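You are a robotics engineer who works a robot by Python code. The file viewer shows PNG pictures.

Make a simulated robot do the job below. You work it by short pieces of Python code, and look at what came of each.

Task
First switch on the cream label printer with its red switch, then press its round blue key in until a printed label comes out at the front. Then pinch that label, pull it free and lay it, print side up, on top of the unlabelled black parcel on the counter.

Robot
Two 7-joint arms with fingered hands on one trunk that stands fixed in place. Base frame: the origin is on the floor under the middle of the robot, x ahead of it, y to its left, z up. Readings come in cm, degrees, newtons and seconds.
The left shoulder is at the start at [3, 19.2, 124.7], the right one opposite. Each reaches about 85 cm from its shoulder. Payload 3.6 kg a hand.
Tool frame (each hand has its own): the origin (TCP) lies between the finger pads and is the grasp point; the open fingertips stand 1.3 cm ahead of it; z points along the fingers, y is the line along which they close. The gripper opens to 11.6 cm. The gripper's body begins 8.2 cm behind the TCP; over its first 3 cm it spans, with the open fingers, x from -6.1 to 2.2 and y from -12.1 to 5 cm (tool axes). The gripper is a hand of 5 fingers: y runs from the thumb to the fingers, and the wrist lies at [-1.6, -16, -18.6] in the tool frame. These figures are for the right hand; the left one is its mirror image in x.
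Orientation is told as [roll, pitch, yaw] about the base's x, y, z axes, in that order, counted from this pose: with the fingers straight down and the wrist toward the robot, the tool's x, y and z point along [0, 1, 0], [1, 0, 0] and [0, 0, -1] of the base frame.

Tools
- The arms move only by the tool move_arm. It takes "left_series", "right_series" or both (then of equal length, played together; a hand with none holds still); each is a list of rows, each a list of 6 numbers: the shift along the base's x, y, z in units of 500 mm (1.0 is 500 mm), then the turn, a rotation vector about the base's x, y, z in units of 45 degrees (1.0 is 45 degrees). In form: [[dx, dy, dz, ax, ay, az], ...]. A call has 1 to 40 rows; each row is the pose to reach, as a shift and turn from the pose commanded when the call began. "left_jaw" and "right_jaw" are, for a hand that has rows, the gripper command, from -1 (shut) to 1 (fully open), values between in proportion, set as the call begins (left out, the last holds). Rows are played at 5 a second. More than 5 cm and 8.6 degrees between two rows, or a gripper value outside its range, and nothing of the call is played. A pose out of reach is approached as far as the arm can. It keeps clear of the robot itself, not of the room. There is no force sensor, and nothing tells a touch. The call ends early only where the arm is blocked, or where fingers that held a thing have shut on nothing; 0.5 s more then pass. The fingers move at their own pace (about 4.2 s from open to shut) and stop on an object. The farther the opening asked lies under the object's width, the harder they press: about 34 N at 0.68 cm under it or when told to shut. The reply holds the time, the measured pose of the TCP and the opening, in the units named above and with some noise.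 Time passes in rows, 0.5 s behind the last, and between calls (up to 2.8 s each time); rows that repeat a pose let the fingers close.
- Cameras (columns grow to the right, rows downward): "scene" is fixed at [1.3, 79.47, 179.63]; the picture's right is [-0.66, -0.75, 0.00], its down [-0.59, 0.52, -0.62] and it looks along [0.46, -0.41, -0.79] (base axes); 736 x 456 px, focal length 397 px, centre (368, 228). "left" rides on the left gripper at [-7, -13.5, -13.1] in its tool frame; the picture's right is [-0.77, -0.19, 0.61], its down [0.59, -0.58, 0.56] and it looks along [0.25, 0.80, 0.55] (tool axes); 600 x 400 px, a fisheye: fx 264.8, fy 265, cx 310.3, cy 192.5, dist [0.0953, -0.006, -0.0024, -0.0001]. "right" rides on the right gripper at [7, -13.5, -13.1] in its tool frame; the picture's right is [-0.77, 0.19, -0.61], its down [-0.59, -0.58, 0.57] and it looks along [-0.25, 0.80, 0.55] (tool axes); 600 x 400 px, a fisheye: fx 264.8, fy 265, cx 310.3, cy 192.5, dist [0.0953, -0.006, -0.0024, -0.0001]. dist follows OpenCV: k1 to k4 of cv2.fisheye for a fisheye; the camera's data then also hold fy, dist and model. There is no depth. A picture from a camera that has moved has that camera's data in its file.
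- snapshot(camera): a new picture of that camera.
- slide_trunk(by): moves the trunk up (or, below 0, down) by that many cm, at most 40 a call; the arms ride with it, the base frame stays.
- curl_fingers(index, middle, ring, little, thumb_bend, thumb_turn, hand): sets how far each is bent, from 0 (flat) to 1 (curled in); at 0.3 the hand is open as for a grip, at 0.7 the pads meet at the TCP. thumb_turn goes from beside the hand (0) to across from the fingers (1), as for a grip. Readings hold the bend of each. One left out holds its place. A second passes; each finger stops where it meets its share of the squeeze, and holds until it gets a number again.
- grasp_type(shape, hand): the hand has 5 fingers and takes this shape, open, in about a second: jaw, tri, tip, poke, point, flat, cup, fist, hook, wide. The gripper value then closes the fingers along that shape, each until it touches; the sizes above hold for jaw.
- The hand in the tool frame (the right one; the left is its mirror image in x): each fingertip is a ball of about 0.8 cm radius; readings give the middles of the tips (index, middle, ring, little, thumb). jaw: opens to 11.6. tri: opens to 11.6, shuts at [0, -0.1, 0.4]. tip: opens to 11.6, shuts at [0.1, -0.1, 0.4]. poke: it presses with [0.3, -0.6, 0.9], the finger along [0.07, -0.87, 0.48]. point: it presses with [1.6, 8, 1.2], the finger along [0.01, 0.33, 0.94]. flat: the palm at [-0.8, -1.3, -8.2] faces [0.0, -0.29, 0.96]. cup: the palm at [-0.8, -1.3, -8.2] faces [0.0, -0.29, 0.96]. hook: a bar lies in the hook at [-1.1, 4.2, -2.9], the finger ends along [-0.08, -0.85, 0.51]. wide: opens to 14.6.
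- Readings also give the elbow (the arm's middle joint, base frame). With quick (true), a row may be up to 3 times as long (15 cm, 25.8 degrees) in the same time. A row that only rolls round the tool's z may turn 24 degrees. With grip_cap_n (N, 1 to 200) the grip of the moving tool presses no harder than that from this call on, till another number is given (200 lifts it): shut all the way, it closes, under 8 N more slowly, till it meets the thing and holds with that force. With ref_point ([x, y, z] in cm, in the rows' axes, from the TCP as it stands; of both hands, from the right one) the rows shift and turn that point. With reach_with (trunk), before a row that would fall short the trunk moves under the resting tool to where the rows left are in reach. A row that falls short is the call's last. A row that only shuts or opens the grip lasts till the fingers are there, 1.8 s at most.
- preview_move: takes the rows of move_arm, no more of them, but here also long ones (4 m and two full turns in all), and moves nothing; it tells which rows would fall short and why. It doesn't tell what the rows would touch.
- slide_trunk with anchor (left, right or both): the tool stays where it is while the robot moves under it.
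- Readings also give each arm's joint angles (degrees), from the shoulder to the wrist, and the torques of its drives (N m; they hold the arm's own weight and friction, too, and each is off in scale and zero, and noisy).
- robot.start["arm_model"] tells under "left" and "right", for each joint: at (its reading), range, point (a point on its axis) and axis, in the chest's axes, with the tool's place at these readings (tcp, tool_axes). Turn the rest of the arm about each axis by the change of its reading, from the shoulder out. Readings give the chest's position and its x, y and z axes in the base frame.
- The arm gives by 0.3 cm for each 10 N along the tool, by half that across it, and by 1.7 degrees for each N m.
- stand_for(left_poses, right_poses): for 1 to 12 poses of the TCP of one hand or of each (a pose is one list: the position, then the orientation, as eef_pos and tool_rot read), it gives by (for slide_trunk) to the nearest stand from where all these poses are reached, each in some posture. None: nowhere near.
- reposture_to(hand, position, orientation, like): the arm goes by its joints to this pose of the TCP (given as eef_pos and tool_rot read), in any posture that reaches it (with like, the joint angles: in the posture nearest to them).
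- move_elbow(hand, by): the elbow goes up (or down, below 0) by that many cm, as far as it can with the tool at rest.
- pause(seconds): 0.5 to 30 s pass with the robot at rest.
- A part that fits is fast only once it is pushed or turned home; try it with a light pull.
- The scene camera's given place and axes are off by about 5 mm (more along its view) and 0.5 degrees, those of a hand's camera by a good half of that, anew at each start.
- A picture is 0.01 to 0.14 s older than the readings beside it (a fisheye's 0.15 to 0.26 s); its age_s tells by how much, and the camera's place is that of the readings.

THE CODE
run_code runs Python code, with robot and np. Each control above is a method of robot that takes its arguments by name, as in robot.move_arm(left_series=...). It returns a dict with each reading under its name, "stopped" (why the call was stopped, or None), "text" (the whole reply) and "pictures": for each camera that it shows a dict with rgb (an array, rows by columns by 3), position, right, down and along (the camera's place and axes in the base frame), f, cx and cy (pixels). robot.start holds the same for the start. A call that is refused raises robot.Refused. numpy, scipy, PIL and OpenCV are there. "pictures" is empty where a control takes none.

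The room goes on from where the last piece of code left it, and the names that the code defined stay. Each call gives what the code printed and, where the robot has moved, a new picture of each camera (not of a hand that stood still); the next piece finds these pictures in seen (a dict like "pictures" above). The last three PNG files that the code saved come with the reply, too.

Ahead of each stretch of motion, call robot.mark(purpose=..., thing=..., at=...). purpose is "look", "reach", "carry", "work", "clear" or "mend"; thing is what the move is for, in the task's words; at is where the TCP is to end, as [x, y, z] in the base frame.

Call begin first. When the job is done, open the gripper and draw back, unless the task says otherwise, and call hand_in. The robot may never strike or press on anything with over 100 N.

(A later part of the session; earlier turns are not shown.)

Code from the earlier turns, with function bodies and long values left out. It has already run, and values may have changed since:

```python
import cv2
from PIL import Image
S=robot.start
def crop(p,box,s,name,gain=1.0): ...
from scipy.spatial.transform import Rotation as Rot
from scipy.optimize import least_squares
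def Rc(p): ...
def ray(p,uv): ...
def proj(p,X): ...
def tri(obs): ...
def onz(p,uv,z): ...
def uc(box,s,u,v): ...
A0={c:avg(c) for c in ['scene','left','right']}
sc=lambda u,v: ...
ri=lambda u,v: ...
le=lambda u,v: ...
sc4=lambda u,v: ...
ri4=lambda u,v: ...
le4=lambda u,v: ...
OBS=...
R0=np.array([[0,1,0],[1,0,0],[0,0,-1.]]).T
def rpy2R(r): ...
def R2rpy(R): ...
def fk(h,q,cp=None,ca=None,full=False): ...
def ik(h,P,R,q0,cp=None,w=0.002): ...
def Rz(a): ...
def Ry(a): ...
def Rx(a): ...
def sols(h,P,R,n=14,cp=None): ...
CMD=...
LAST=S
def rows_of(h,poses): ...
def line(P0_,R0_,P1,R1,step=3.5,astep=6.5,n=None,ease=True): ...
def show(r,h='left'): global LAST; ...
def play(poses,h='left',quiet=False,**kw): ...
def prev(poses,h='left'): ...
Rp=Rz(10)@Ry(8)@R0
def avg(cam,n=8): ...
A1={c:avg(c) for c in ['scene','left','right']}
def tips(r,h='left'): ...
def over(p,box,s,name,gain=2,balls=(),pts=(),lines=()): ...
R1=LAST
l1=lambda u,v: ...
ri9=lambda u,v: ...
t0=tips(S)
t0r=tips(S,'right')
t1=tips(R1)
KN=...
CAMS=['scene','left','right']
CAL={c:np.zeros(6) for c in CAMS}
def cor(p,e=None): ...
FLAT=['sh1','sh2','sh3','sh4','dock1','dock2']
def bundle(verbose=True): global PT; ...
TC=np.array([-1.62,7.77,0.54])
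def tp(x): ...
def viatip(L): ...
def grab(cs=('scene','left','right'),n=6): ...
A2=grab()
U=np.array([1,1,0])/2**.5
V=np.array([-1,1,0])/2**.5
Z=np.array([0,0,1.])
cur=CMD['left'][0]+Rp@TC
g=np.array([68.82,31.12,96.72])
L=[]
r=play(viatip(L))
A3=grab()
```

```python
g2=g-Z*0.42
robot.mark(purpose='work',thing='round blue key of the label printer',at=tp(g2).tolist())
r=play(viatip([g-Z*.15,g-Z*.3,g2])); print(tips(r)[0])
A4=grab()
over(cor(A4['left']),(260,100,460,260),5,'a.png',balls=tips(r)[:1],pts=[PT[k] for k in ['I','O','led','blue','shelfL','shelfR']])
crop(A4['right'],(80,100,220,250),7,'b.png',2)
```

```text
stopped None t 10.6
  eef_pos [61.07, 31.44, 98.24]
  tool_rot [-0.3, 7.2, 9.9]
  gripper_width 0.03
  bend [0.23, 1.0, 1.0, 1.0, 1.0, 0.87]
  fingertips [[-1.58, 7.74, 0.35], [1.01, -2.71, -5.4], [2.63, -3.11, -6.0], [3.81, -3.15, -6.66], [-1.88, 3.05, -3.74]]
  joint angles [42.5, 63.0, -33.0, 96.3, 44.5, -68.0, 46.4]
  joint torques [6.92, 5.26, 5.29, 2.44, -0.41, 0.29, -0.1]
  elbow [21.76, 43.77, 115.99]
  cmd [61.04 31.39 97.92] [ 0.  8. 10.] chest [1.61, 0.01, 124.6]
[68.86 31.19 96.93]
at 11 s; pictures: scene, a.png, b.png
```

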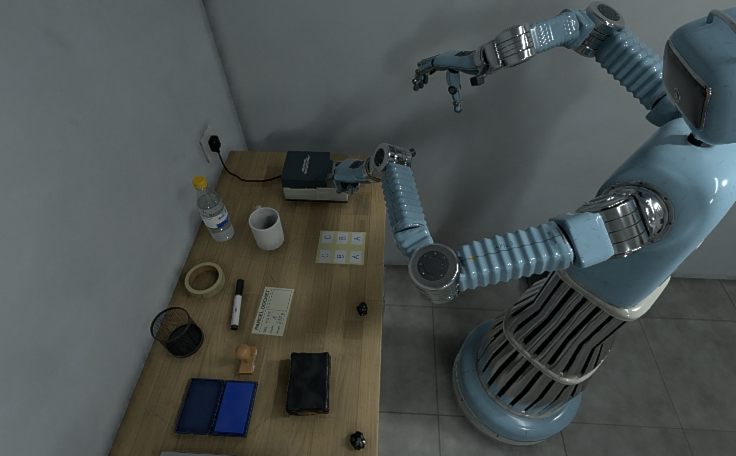

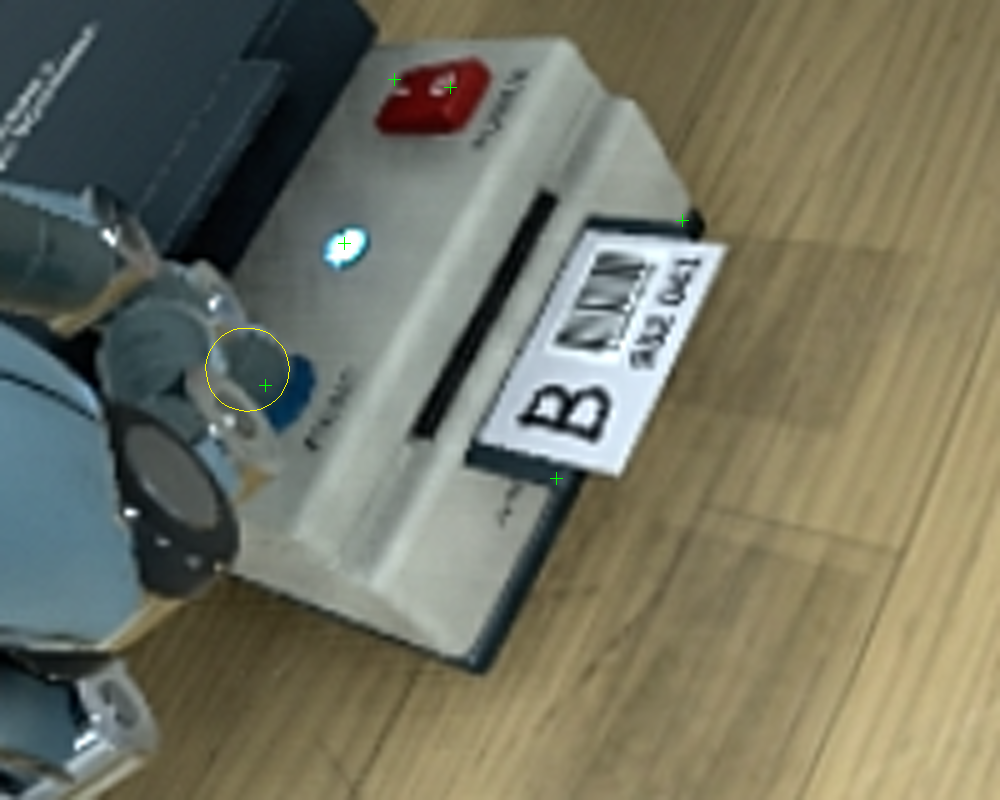

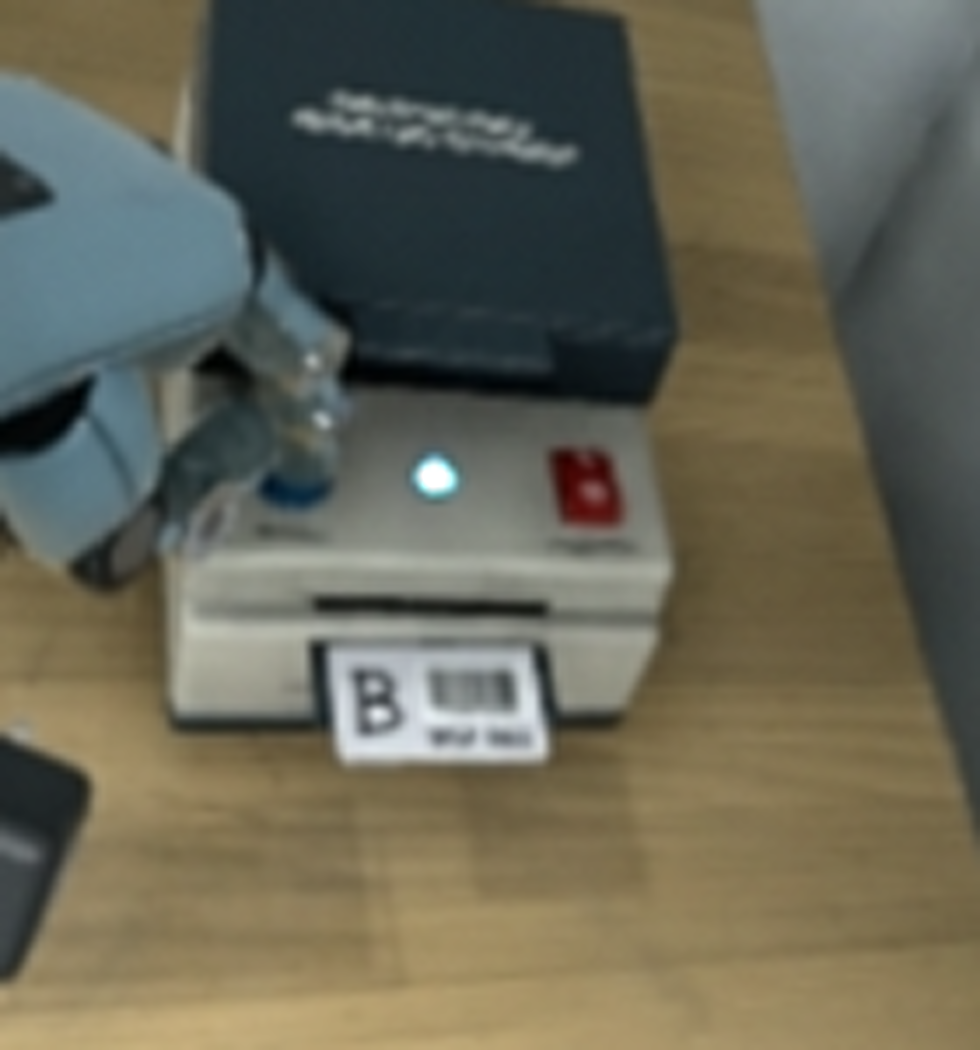

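```python
R4=r
crop(A4['left'],(340,130,420,210),12,'a.png',1.8)
crop(A4['right'],(110,175,175,220),14,'b.png',2)
crop(A4['scene'],(320,150,380,210),14,'c.png',1.6)
```

```text
at 11 s; pictures: a.png, b.png, c.png
```

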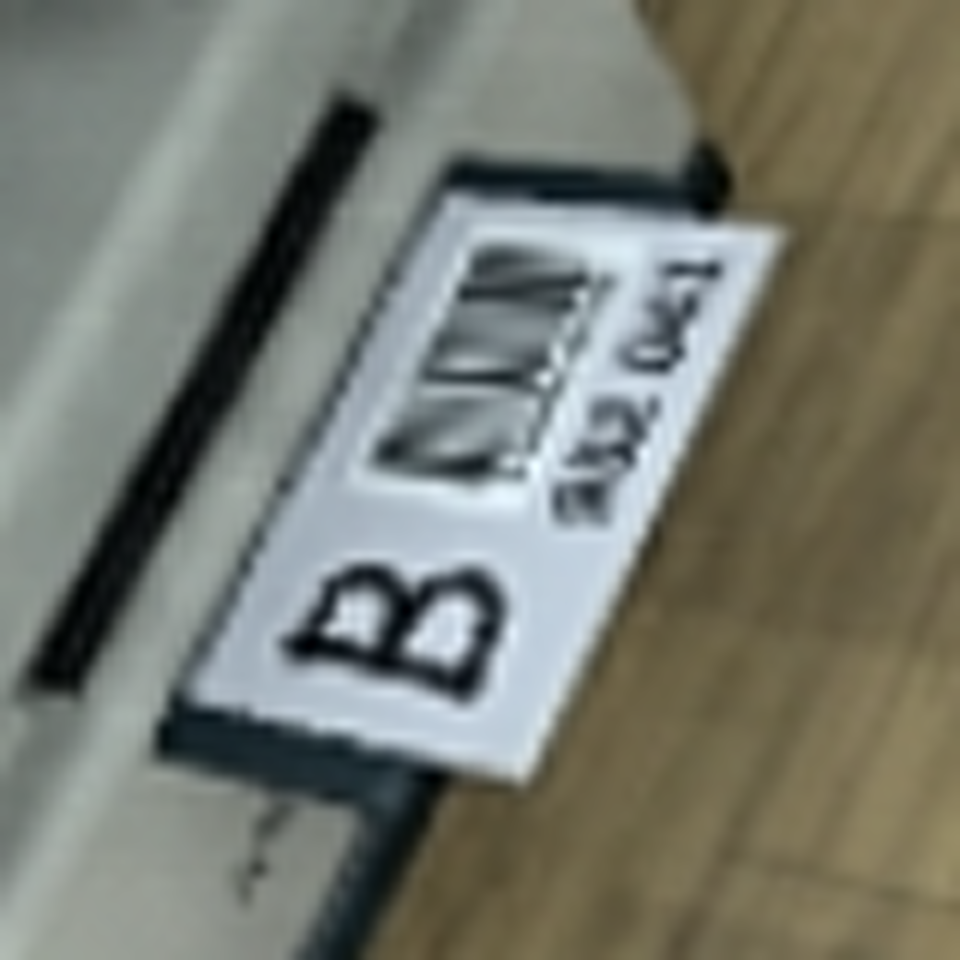

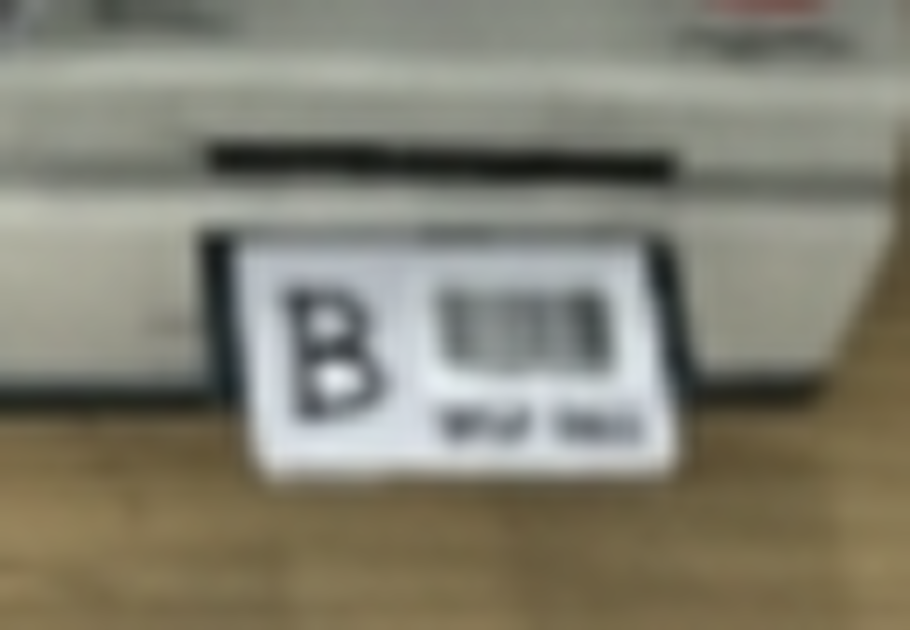

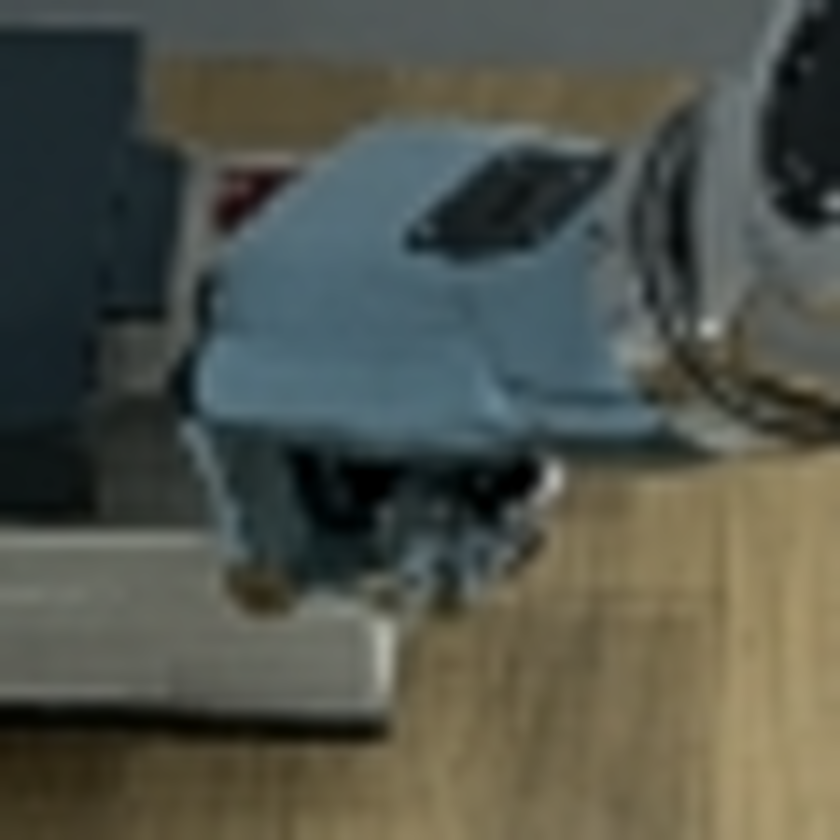

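```python
l4=lambda u,v:(A4['left'],uc((340,130),12,u,v))
r4=lambda u,v:(A4['right'],uc((110,175),14,u,v))
l2=lambda u,v:(A2['left'],uc((240,130),7,u,v))
l3=lambda u,v:(A3['left'],uc((260,100),6,u,v))
OBS['shelfBL']+=[l2(587,947),l3(557,557)];OBS['shelfBR']+=[l2(801,552),l3(710,261)]
OBS['led']+=[l3(419,299)];OBS['slotL']+=[l2(529,911),l3(509,530)];OBS['slotR']+=[l2(738,517),l3(661,235)]
OBS['labFL']=[l4(528,785),r4(257,477)];OBS['labFR']=[l4(791,230),r4(683,477)];OBS['labBL']=[l4(186,699),r4(232,240)];OBS['labBR']=[l4(446,194),r4(640,240)]
bundle(False)
def uvz(X): return np.array([X@U,X@V,X[2]])
def W(u,v,z): return u*U+v*V+z*Z
for n in PT: print(n,PT[n],uvz(PT[n]),np.concatenate([proj(cor(p),PT[n])-uv for p,uv in OBS[n]]).round(1))
for o in [l4(528,785),l4(791,230),l4(186,699),l4(446,194),l2(713,1013),l2(940,590),l3(675,587),l3(833,268)]: print(uvz(onz(cor(o[0]),o[1],93.95)))
```

```text
{'scene': array([ 0.17,  0.01, -0.64, -0.21, -0.03,  0.62]), 'left': array([ 0.14,  0.29,  0.33, -0.15,  0.15,  0.08]), 'right': array([ 0.06, -0.03,  0.06,  0.03, -0.09,  0.06])} z 89.36435001033024 rms 0.6265148477901149
blue [68.93 31.31 96.14] [ 70.88 -26.6   96.14] [-0.   0.2  0.3 -0.1 -0.1 -0.1  0.1  0.2]
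led [71.54 28.95 96.07] [ 71.06 -30.11  96.07] [ 0.  -0.1  0.2 -0.4 -0.1 -0.1 -0.   0.1  0.2  0.1]
O [73.65 25.59 96.38] [ 70.18 -33.98  96.38] [-0.   0.   0.1 -0.3  0.1 -0.   0.1  0.1]
I [74.64 26.57 96.65] [ 71.57 -33.99  96.65] [ 0.  -0.3  0.2 -0.5 -0.4  0.1  0.4  0.3]
shelfL [65.47 27.13 93.63] [ 65.48 -27.12  93.63] [-0.1  0.4  0.1 -0.5  1.3 -0.2  0.   0.1]
shelfR [69.78 22.93 93.44] [ 65.56 -33.13  93.44] [-0.1  0.1  0.2  0.2 -0.4 -0.3 -0.   0.1]
lidBL [78.36 44.09 99.02] [ 86.58 -24.23  99.02] [-0.1 -0.5 -0.1  0.2 -0.1  0.1]
lidBR [86.95 35.81 99.02] [ 86.8  -36.16  99.02] [ 0.  -0.   0.1 -0.1  0.1  0.2]
lidFR [77.55 26.74 99.19] [ 73.74 -35.93  99.19] [ 0.   0.1  0.   0.3 -0.6 -0.2]
baseFL [65.1  30.89 89.67] [ 67.87 -24.19  89.67] [ 0.   0.3  0.2  0.   0.4 -0.1 -0.3  0. ]
sh1 [62.28 43.37 89.36] [ 74.71 -13.37  89.36] [ 0.7 -0.  -1.1 -0.2  0.2  0.1  0.  -0.7]
sh2 [53.16 34.06 89.37] [ 61.68 -13.51  89.37] [ 0.1 -0.   0.1 -0.1  0.1  0.2]
sh3 [45.33 41.91 89.36] [61.69 -2.42 89.36] [ 0.1 -0.2 -0.1  0.1]
sh4 [54.58 51.24 89.36] [74.83 -2.36 89.36] [ 0.  -0.1 -0.   0.1]
cBR [111.3   44.87  88.79] [110.42 -46.97  88.79] [-0.1 -0.1 -0.3 -0.   0.3 -0.2]
dock1 [49.01 74.93 89.37] [87.64 18.33 89.37] [-0.2 -0.1  0.2  0.2]
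dock2 [43.36 69.76 89.37] [79.99 18.66 89.37] [-0.2 -0.1  0.2  0.2]
ball [35.46 51.25 90.24] [61.31 11.16 90.24] [ 0.2  0.2 -0.1 -0.2]
pad [48.41 90.54 90.19] [98.26 29.79 90.19] [ 0.1  0.2 -0.1 -0.4]
pad2 [37.96 80.06 89.83] [83.45 29.76 89.83] [ 0.1  0.1 -0.1 -0.1]
knob [43.22 78.92 95.76] [86.37 25.25 95.76] [-0.  -0.1  0.   0.1]
pen [52.66 77.25 90.17] [91.86 17.39 90.17] [-0.1 -0.2  0.1  0.3]
slotL [67.5  29.18 94.37] [ 68.36 -27.1   94.37] [-0.3 -0.   0.   0.3 -0.3  1.1  0.  -0.6  0.3 -0.2]
slotR [71.77 24.99 94.27] [ 68.42 -33.08  94.27] [-0.2 -0.2 -0.3 -0.1  0.1  0.2 -0.1 -0.3  0.3  0.1]
shelfBL [66.95 28.71 93.83] [ 67.64 -27.04  93.83] [-0.3  1.  -0.5 -0.  -0.5  0.   0.1 -0.5  0.4 -0.2]
shelfBR [71.26 24.5  93.63] [ 67.72 -33.06  93.63] [ 0.1  0.1 -0.2 -0.1  0.3  0.  -0.4 -0.5  0.2  0.2]
deckBL [69.29 35.02 96.32] [ 73.76 -24.23  96.32] [ 0.1  0.2  0.1 -0.4 -0.  -0.2  0.   0.4]
deckBR [77.71 26.63 96.23] [ 73.78 -36.12  96.23] [-0.1 -0.2 -0.1  0.3 -0.   0. ]
labFL [64.76 25.96 93.88] [ 64.14 -27.44  93.88] [-0.2 -0.   0.1  0.5]
labFR [68.48 22.32 93.66] [ 64.21 -32.64  93.66] [-0.1 -0.   0.   0.3]
labBL [67.04 28.22 93.96] [ 67.35 -27.45  93.96] [-0.3  0.   0.2  0.7]
labBR [70.71 24.66 93.8 ] [ 67.44 -32.57  93.8 ] [-0.3 -0.   0.1  1.1]
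[ 64.08 -27.41  93.95]
[ 64.   -32.44  93.95]
[ 67.33 -27.46  93.95]
[ 67.28 -32.47  93.95]
[ 65.35 -27.01  93.95]
[ 65.15 -32.98  93.95]
[ 65.29 -26.97  93.95]
[ 65.14 -32.95  93.95]
at 11 s; pictures: none, as the robot has not moved
```

```python
def toolcam(p,r,h='left'):
    q=cor(p);R=rpy2R(r[h+'_tool_rot']);P=np.array(r[h+'_eef_pos'])
    q['position']=R.T@(q['position']-P)
    for k in ['right','down','along']: q[k]=R.T@q[k]
    return q
def side(p,r,x,name,h='left',ext=(-14,11,-14,4),s=40,gain=2):
    q=toolcam(p,r,h)
    yy,zz=np.meshgrid(np.arange(ext[0],ext[1],1/s),np.arange(ext[2],ext[3],1/s))
    uv=proj(q,np.stack([np.full_like(yy,x),yy,zz],-1)).astype(np.float32)
    im=cv2.remap(np.clip(p['rgb']*gain,0,255).astype(np.uint8),uv[...,0],uv[...,1],cv2.INTER_CUBIC)
    for y in range(ext[0],ext[1]):
        for z in range(ext[2],ext[3]):
            cv2.circle(im,((y-ext[0])*s,(z-ext[2])*s),3 if (y%5==0 and z%5==0) else 1,(255,0,0),-1)
    for y in range(ext[0],ext[1],2): cv2.putText(im,str(y),((y-ext[0])*s-8,14),0,.45,(255,255,0))
    for z in range(ext[2],ext[3],2): cv2.putText(im,str(z),(2,(z-ext[2])*s+4),0,.45,(255,255,0))
    for t in r[h+'_fingertips']: cv2.circle(im,(int((t[1]-ext[0])*s),int((t[2]-ext[2])*s)),int(.8*s),(255,255,0),1)
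    Image.fromarray(im).save(name)
side(A0['left'],S,0,'a.png');side(A0['left'],S,-1.1,'b.png')
crop(A0['scene'],(400,30,540,125),8,'c.png',1.8)
```

```text
at 11 s; pictures: a.png, b.png, c.png
```

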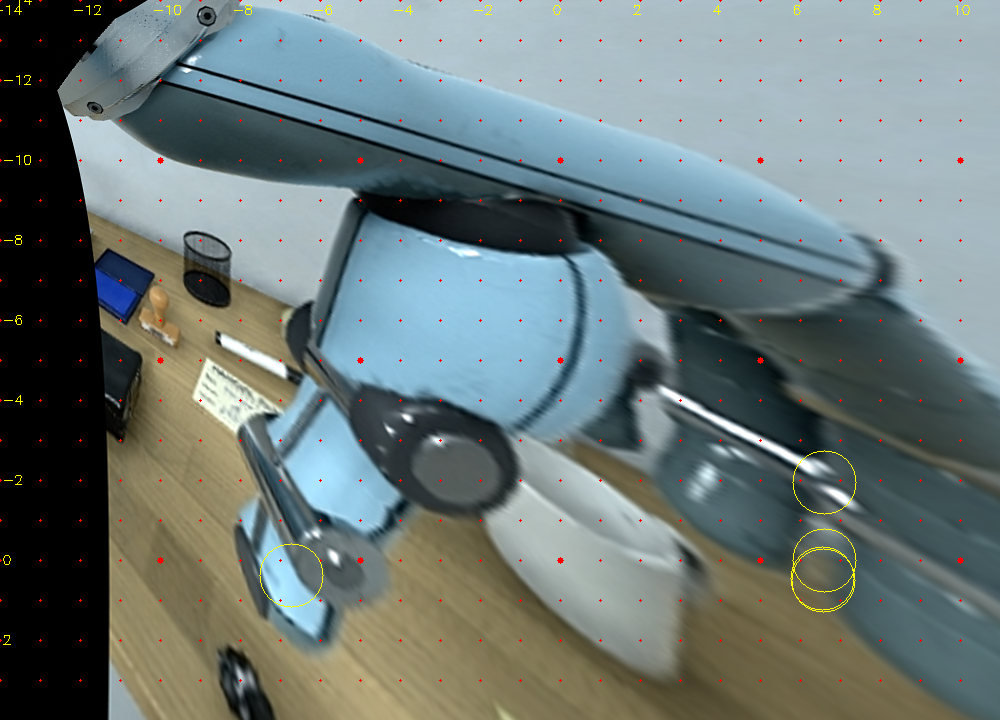

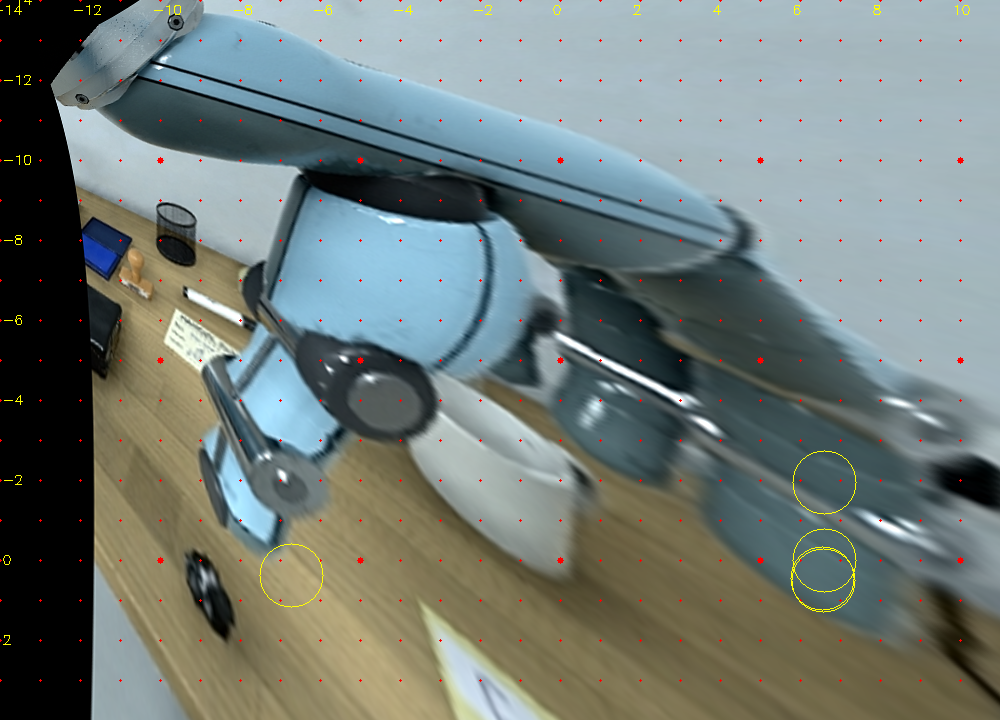

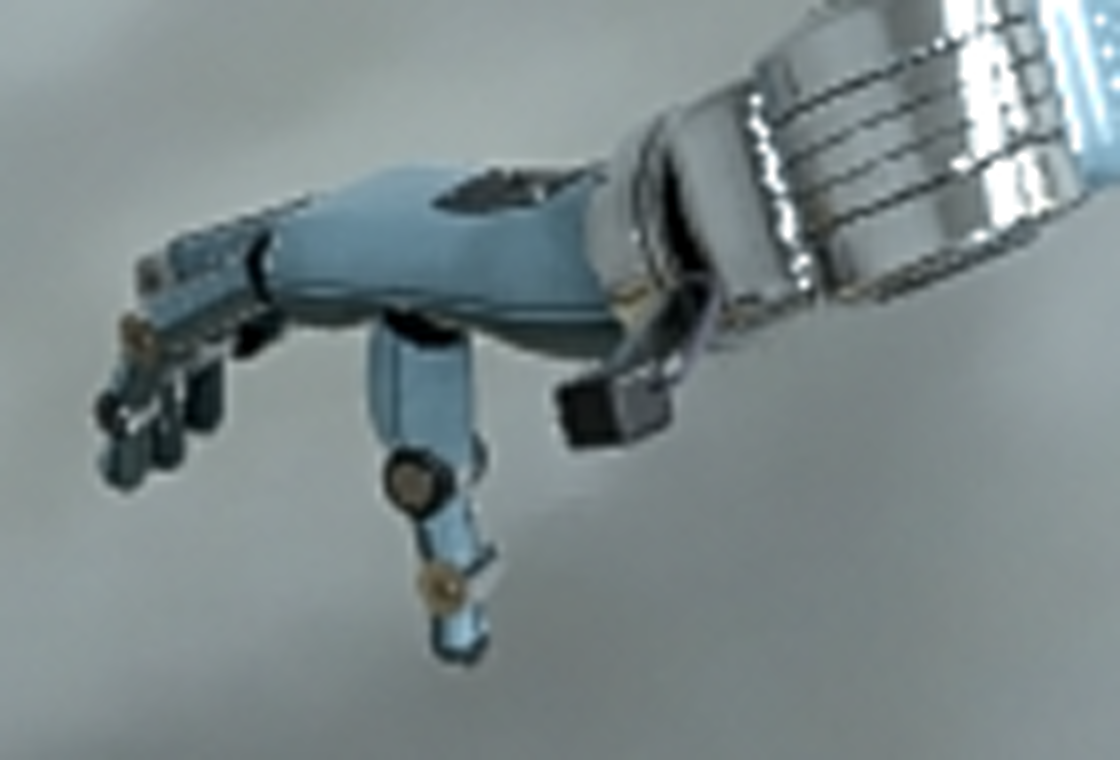

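```python
def RP(yaw,th): return Rz(yaw)@Ry(th-90)@R0
qn=np.array(LAST['left_joint angles'])
for yaw in (45,35,25):
  for th in (15,25,35):
    q=qn.copy();Pg=W(64.5,-30,94.2)
    for p,r_ in line(*CMD['left'],W(57,-30,100),RP(yaw,th),n=8)+[(Pg,RP(yaw,th))]:
        q,e=ik('left',p,r_,q)
    print(yaw,th,q.round(0),round(e,2),fk('left',q,full=True)[2][[3,5]].round(0).tolist())
side(A0['scene'],S,0.9,'a.png',h='right')
print(robot.stand_for(left_poses=[list(W(64.5,-30,94.2))+list(R2rpy(RP(45,20)))]))
```

```text
45 15 [ 52.   3. -71.  11. -59. -93. 137.] 1.17 [[28.0, 14.0, 104.0], [49.0, 10.0, 85.0]]
45 25 [ 47.  13. -62.  39. -61. -93. 121.] 0.0 [[28.0, 21.0, 103.0], [49.0, 9.0, 88.0]]
45 35 [ 46.  20. -61.  56. -52. -92. 111.] 0.0 [[28.0, 24.0, 104.0], [48.0, 8.0, 92.0]]
35 15 [ 45.  11. -60.  26. -77. -89. 137.] 0.0 [[27.0, 20.0, 102.0], [48.0, 13.0, 84.0]]
35 25 [ 41.  22. -60.  53. -69. -86. 121.] 0.0 [[25.0, 26.0, 102.0], [47.0, 12.0, 88.0]]
35 35 [ 40.  27. -58.  67. -58. -84. 111.] 0.0 [[25.0, 29.0, 103.0], [46.0, 12.0, 92.0]]
25 15 [ 39.  20. -58.  40. -86. -83. 139.] 0.0 [[25.0, 25.0, 101.0], [46.0, 17.0, 84.0]]
25 25 [ 36.  27. -56.  61. -76. -76. 125.] 0.0 [[23.0, 29.0, 101.0], [45.0, 16.0, 88.0]]
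25 35 [ 35.  32. -54.  74. -64. -72. 113.] 0.0 [[22.0, 32.0, 102.0], [44.0, 16.0, 92.0]]
{'stopped': None, 'text': 'by: -20.0', 'by': -20.0, 'pictures': {}}
at 11 s; pictures: scene, a.png
```

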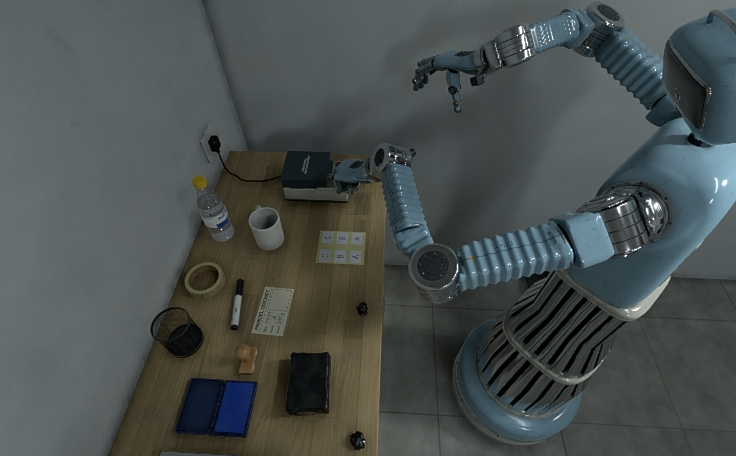

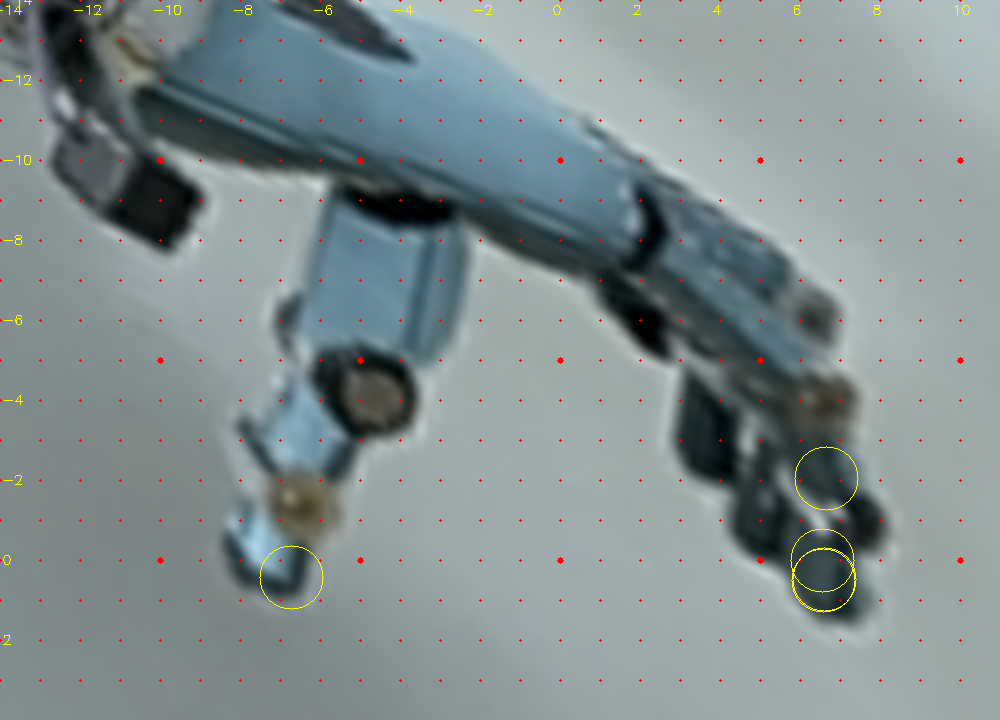

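```python
from math import comb
def bez(Ps,Ra,Rb,n,r0=0.,r1=1.):
    Ps=np.array(Ps,float);k=len(Ps)-1;rv=Rot.from_matrix(Rb@Ra.T).as_rotvec();out=[]
    ss=lambda s:s*s*(3-2*s)
    for i in range(1,n+1):
        s=ss(i/n);p=sum(comb(k,j)*s**j*(1-s)**(k-j)*Ps[j] for j in range(k+1))
        t=ss(np.clip((i/n-r0)/(r1-r0),0,1));out.append((p,Rot.from_rotvec(t*rv).as_matrix()@Ra))
    return out
Rg=RP(40,25);Pst=W(58,-30.6,97.5);Pc=CMD['left'][0]
path=bez([Pc,Pc+Z*7,Pst+Z*5,Pst],Rp,Rg,20,0.1)
for p,r_ in path[::2]: print(uvz(p),uvz(p+r_@TC),uvz(p+r_@[-7,-13.5,-13.1]))
t=robot.preview_move(left_series=rows_of('left',path))['text'];print(t)
if 'fall short' not in t or 'no row' in t.lower():
    robot.mark(purpose='reach',thing='printed label',at=W(64.8,-30,95.2).tolist())
    r=play(path)
    if not r['stopped']:
        r=robot.grasp_type(shape='tri',hand='left');show(r)
```

```text
[ 65.35 -20.96  98.07] [ 70.67 -26.66  96.45] [ 51.88 -20.07 112.92]
[ 65.28 -21.06  99.09] [ 70.63 -26.75  97.55] [ 51.64 -20.17 113.79]
[ 64.87 -21.59 100.53] [ 70.49 -27.15  99.59] [ 50.1  -20.71 114.09]
[ 63.93 -22.83 101.74] [ 69.88 -28.1  101.88] [ 47.39 -22.12 113.09]
[ 62.5  -24.71 102.26] [ 68.63 -29.53 103.81] [ 44.18 -24.53 110.46]
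[ 60.86 -26.85 101.95] [ 66.87 -31.06 105.03] [ 41.3  -27.62 106.4 ]
[ 59.42 -28.74 100.96] [ 64.96 -32.24 105.47] [ 39.47 -30.79 101.57]
[ 58.48 -29.97  99.63] [ 63.33 -32.79 105.27] [ 38.9  -33.41  96.88]
[ 58.08 -30.5   98.38] [ 62.22 -32.79 104.78] [ 39.26 -35.13  93.17]
[ 58.   -30.6   97.61] [ 61.68 -32.58 104.38] [ 39.79 -35.94  91.08]
every row is in reach
left fingertips at the last pose, as now bent (base frame): [[66.5, 20.5, 104.4], [57.3, 16.3, 97.3], [55.8, 17.0, 97.2], [54.6, 17.6, 97.4], [62.3, 16.6, 101.8]]
stopped None t 14.8
  eef_pos [62.68, 19.38, 97.57]
  tool_rot [-0.3, -65.1, 40.0]
  gripper_width 10.8
  bend [0.23, 1.0, 1.0, 1.0, 1.0, 0.87]
  fingertips [[-1.47, 7.7, 0.47], [1.01, -2.71, -5.4], [2.63, -3.11, -6.0], [3.81, -3.15, -6.66], [-1.88, 3.05, -3.74]]
  joint angles [42.2, 21.4, -64.8, 67.8, -64.2, -99.8, 106.9]
  joint torques [9.57, 1.26, 4.45, 4.28, -2.03, -0.38, -0.05]
  elbow [25.95, 25.42, 102.34]
  cmd [62.65 19.37 97.5 ] [ -0. -65.  40.] chest [1.79, -0.1, 124.71]
stopped None t 15.7
  eef_pos [62.67, 19.38, 97.54]
  tool_rot [-0.1, -65.0, 39.8]
  gripper_width 10.28
  bend [0.3, 0.38, 0.96, 0.97, 0.37, 0.97]
  fingertips [[-1.04, 6.58, 0.43], [1.01, 5.37, 0.67], [2.49, -2.92, -5.39], [3.68, -3.03, -6.16], [-0.08, -6.25, 0.55]]
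  joint angles [42.1, 21.5, -64.8, 67.9, -64.1, -99.8, 106.8]
  joint torques [9.65, 1.78, 4.43, 4.96, -2.16, -0.54, -0.05]
  elbow [25.75, 25.34, 102.11]
  cmd [62.65 19.37 97.5 ] [ -0. -65.  40.] chest [1.79, -0.11, 124.7]
at 16 s; pictures: scene, left
```

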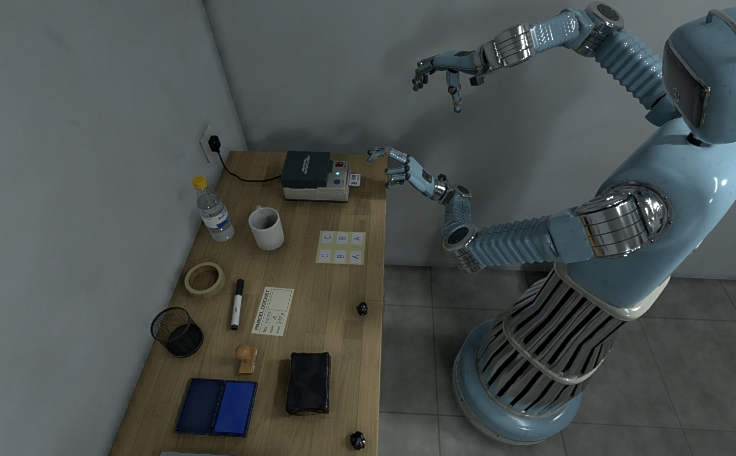

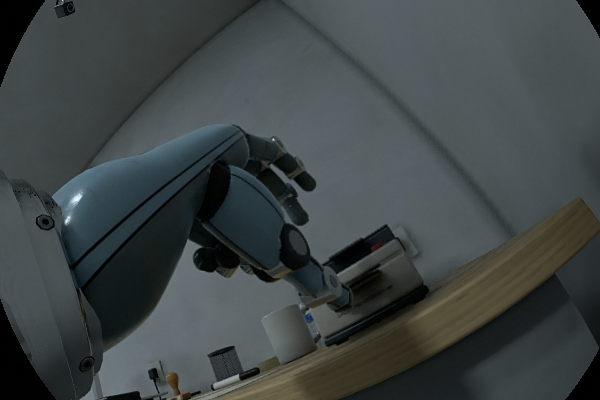

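```python
R5a=r;A5a=grab(('left',))
r=robot.curl_fingers(index=0.73,middle=0.73,thumb_bend=0.57,hand='left');show(r)
R5=r;A5=grab()
KEY=['labFL','labFR','labBL','labBR','shelfL','shelfR','baseFL']
over(cor(A5['left']),(270,190,450,360),6,'a.png',gain=3,balls=tips(r)[[0,1,4]],pts=[PT[k] for k in KEY])
side(A5['left'],r,-1.1,'b.png',gain=3)
over(cor(A5['right']),(60,140,260,340),5,'c.png',balls=tips(r)[[0,1,4]],pts=[PT[k] for k in KEY])
```

```text
stopped None t 17.5
  eef_pos [62.68, 19.38, 97.54]
  tool_rot [-0.1, -64.9, 39.8]
  gripper_width 4.04
  bend [0.65, 0.68, 0.95, 0.96, 0.45, 0.98]
  fingertips [[-0.94, 1.3, 0.94], [1.04, 1.18, 0.21], [2.48, -2.65, -5.23], [3.72, -2.88, -5.99], [-0.32, -4.15, 0.6]]
  joint angles [42.1, 21.5, -64.8, 67.9, -64.1, -99.8, 106.8]
  joint torques [9.58, 1.67, 4.37, 4.53, -2.12, -0.51, -0.08]
  elbow [25.75, 25.34, 102.11]
  cmd [62.65 19.37 97.5 ] [ -0. -65.  40.] chest [1.79, -0.11, 124.7]
at 17 s; pictures: scene, left, a.png, b.png, c.png
```

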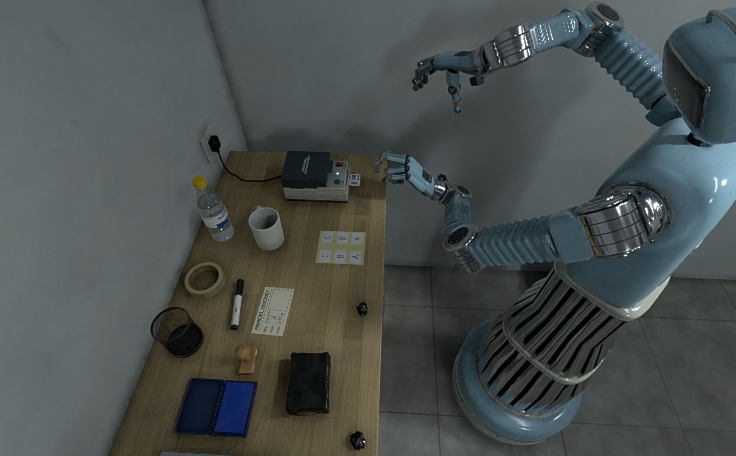

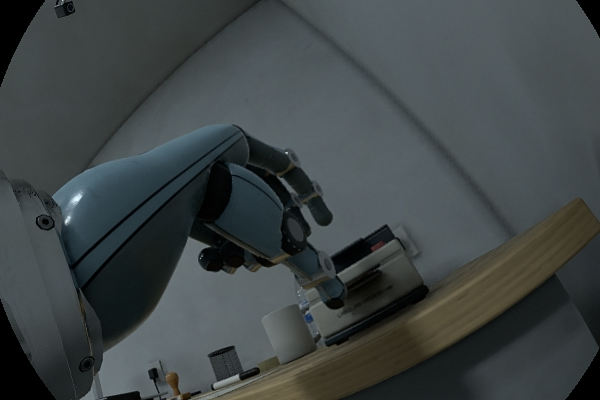

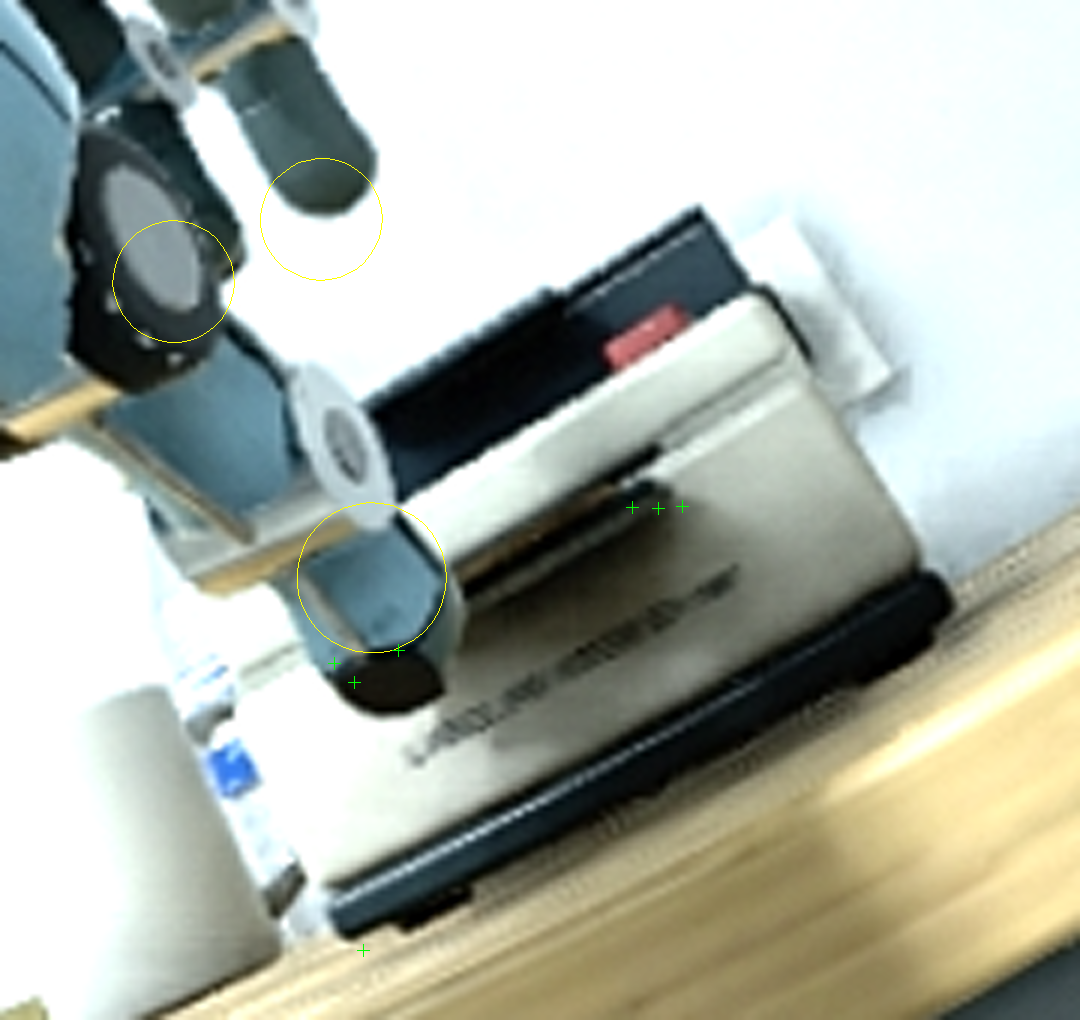

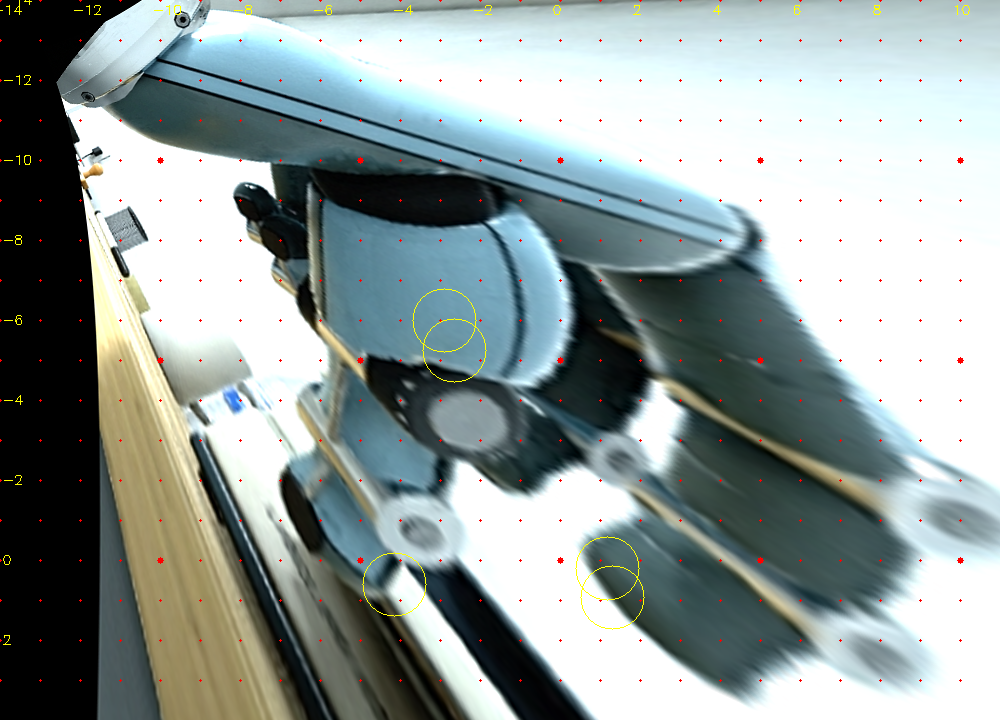

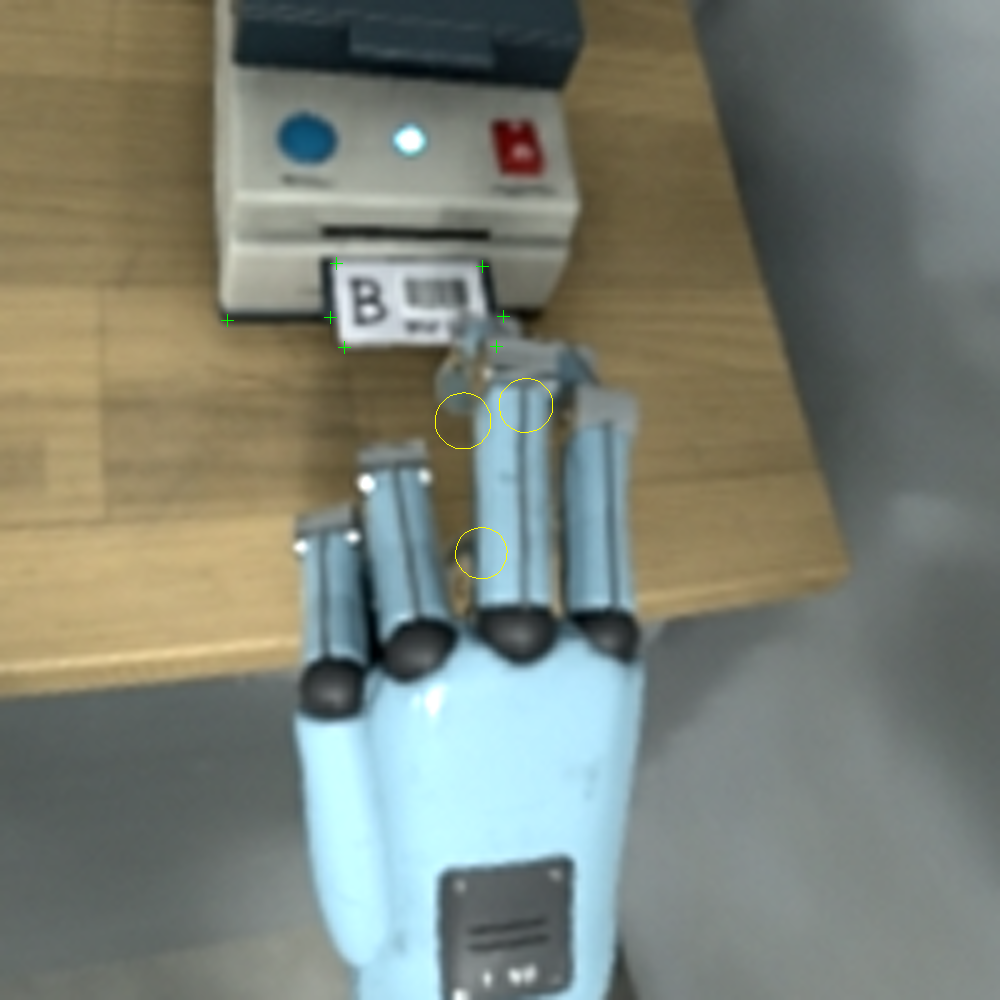

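```python
Pa=W(62.0,-29.9,95.5)
r=play(line(*CMD['left'],Pa,Rg,n=7))
R6=r;A6=grab()
print([uvz(t) for t in tips(r)])
over(cor(A6['left']),(270,190,450,360),6,'a.png',gain=2.5,balls=tips(r)[[0,1,4]],pts=[PT[k] for k in KEY])
over(cor(A6['scene']),(320,140,420,220),10,'b.png',gain=1.7,balls=tips(r)[[0,1,4]],pts=[PT[k] for k in KEY])
over(cor(A6['right']),(60,140,260,340),5,'c.png',balls=tips(r)[[0,1,4]],pts=[PT[k] for k in KEY])
```

```text
stopped None t 19.3
  eef_pos [65.17, 22.7, 95.38]
  tool_rot [-0.1, -64.9, 39.8]
  gripper_width 1.49
  bend [0.73, 0.73, 0.95, 0.96, 0.55, 0.98]
  fingertips [[-0.74, 0.02, -0.02], [1.02, 0.13, -0.07], [2.48, -2.65, -5.23], [3.72, -2.88, -5.99], [-0.38, -2.91, 0.55]]
  joint angles [42.8, 21.0, -63.6, 58.0, -63.3, -94.6, 114.6]
  joint torques [9.74, 2.32, 4.27, 4.63, -1.99, -0.71, -0.1]
  elbow [26.08, 25.12, 102.32]
  cmd [64.98 22.7  95.5 ] [  0. -65.  40.] chest [1.79, -0.11, 124.7]
[array([ 62.06, -30.77,  95.41]), array([ 62.22, -29.01,  95.53]), array([ 56.53, -27.02,  95.2 ]), array([ 55.86, -25.71,  95.31]), array([ 61.37, -30.34,  92.51])]
at 19 s; pictures: scene, left, a.png, b.png, c.png
```

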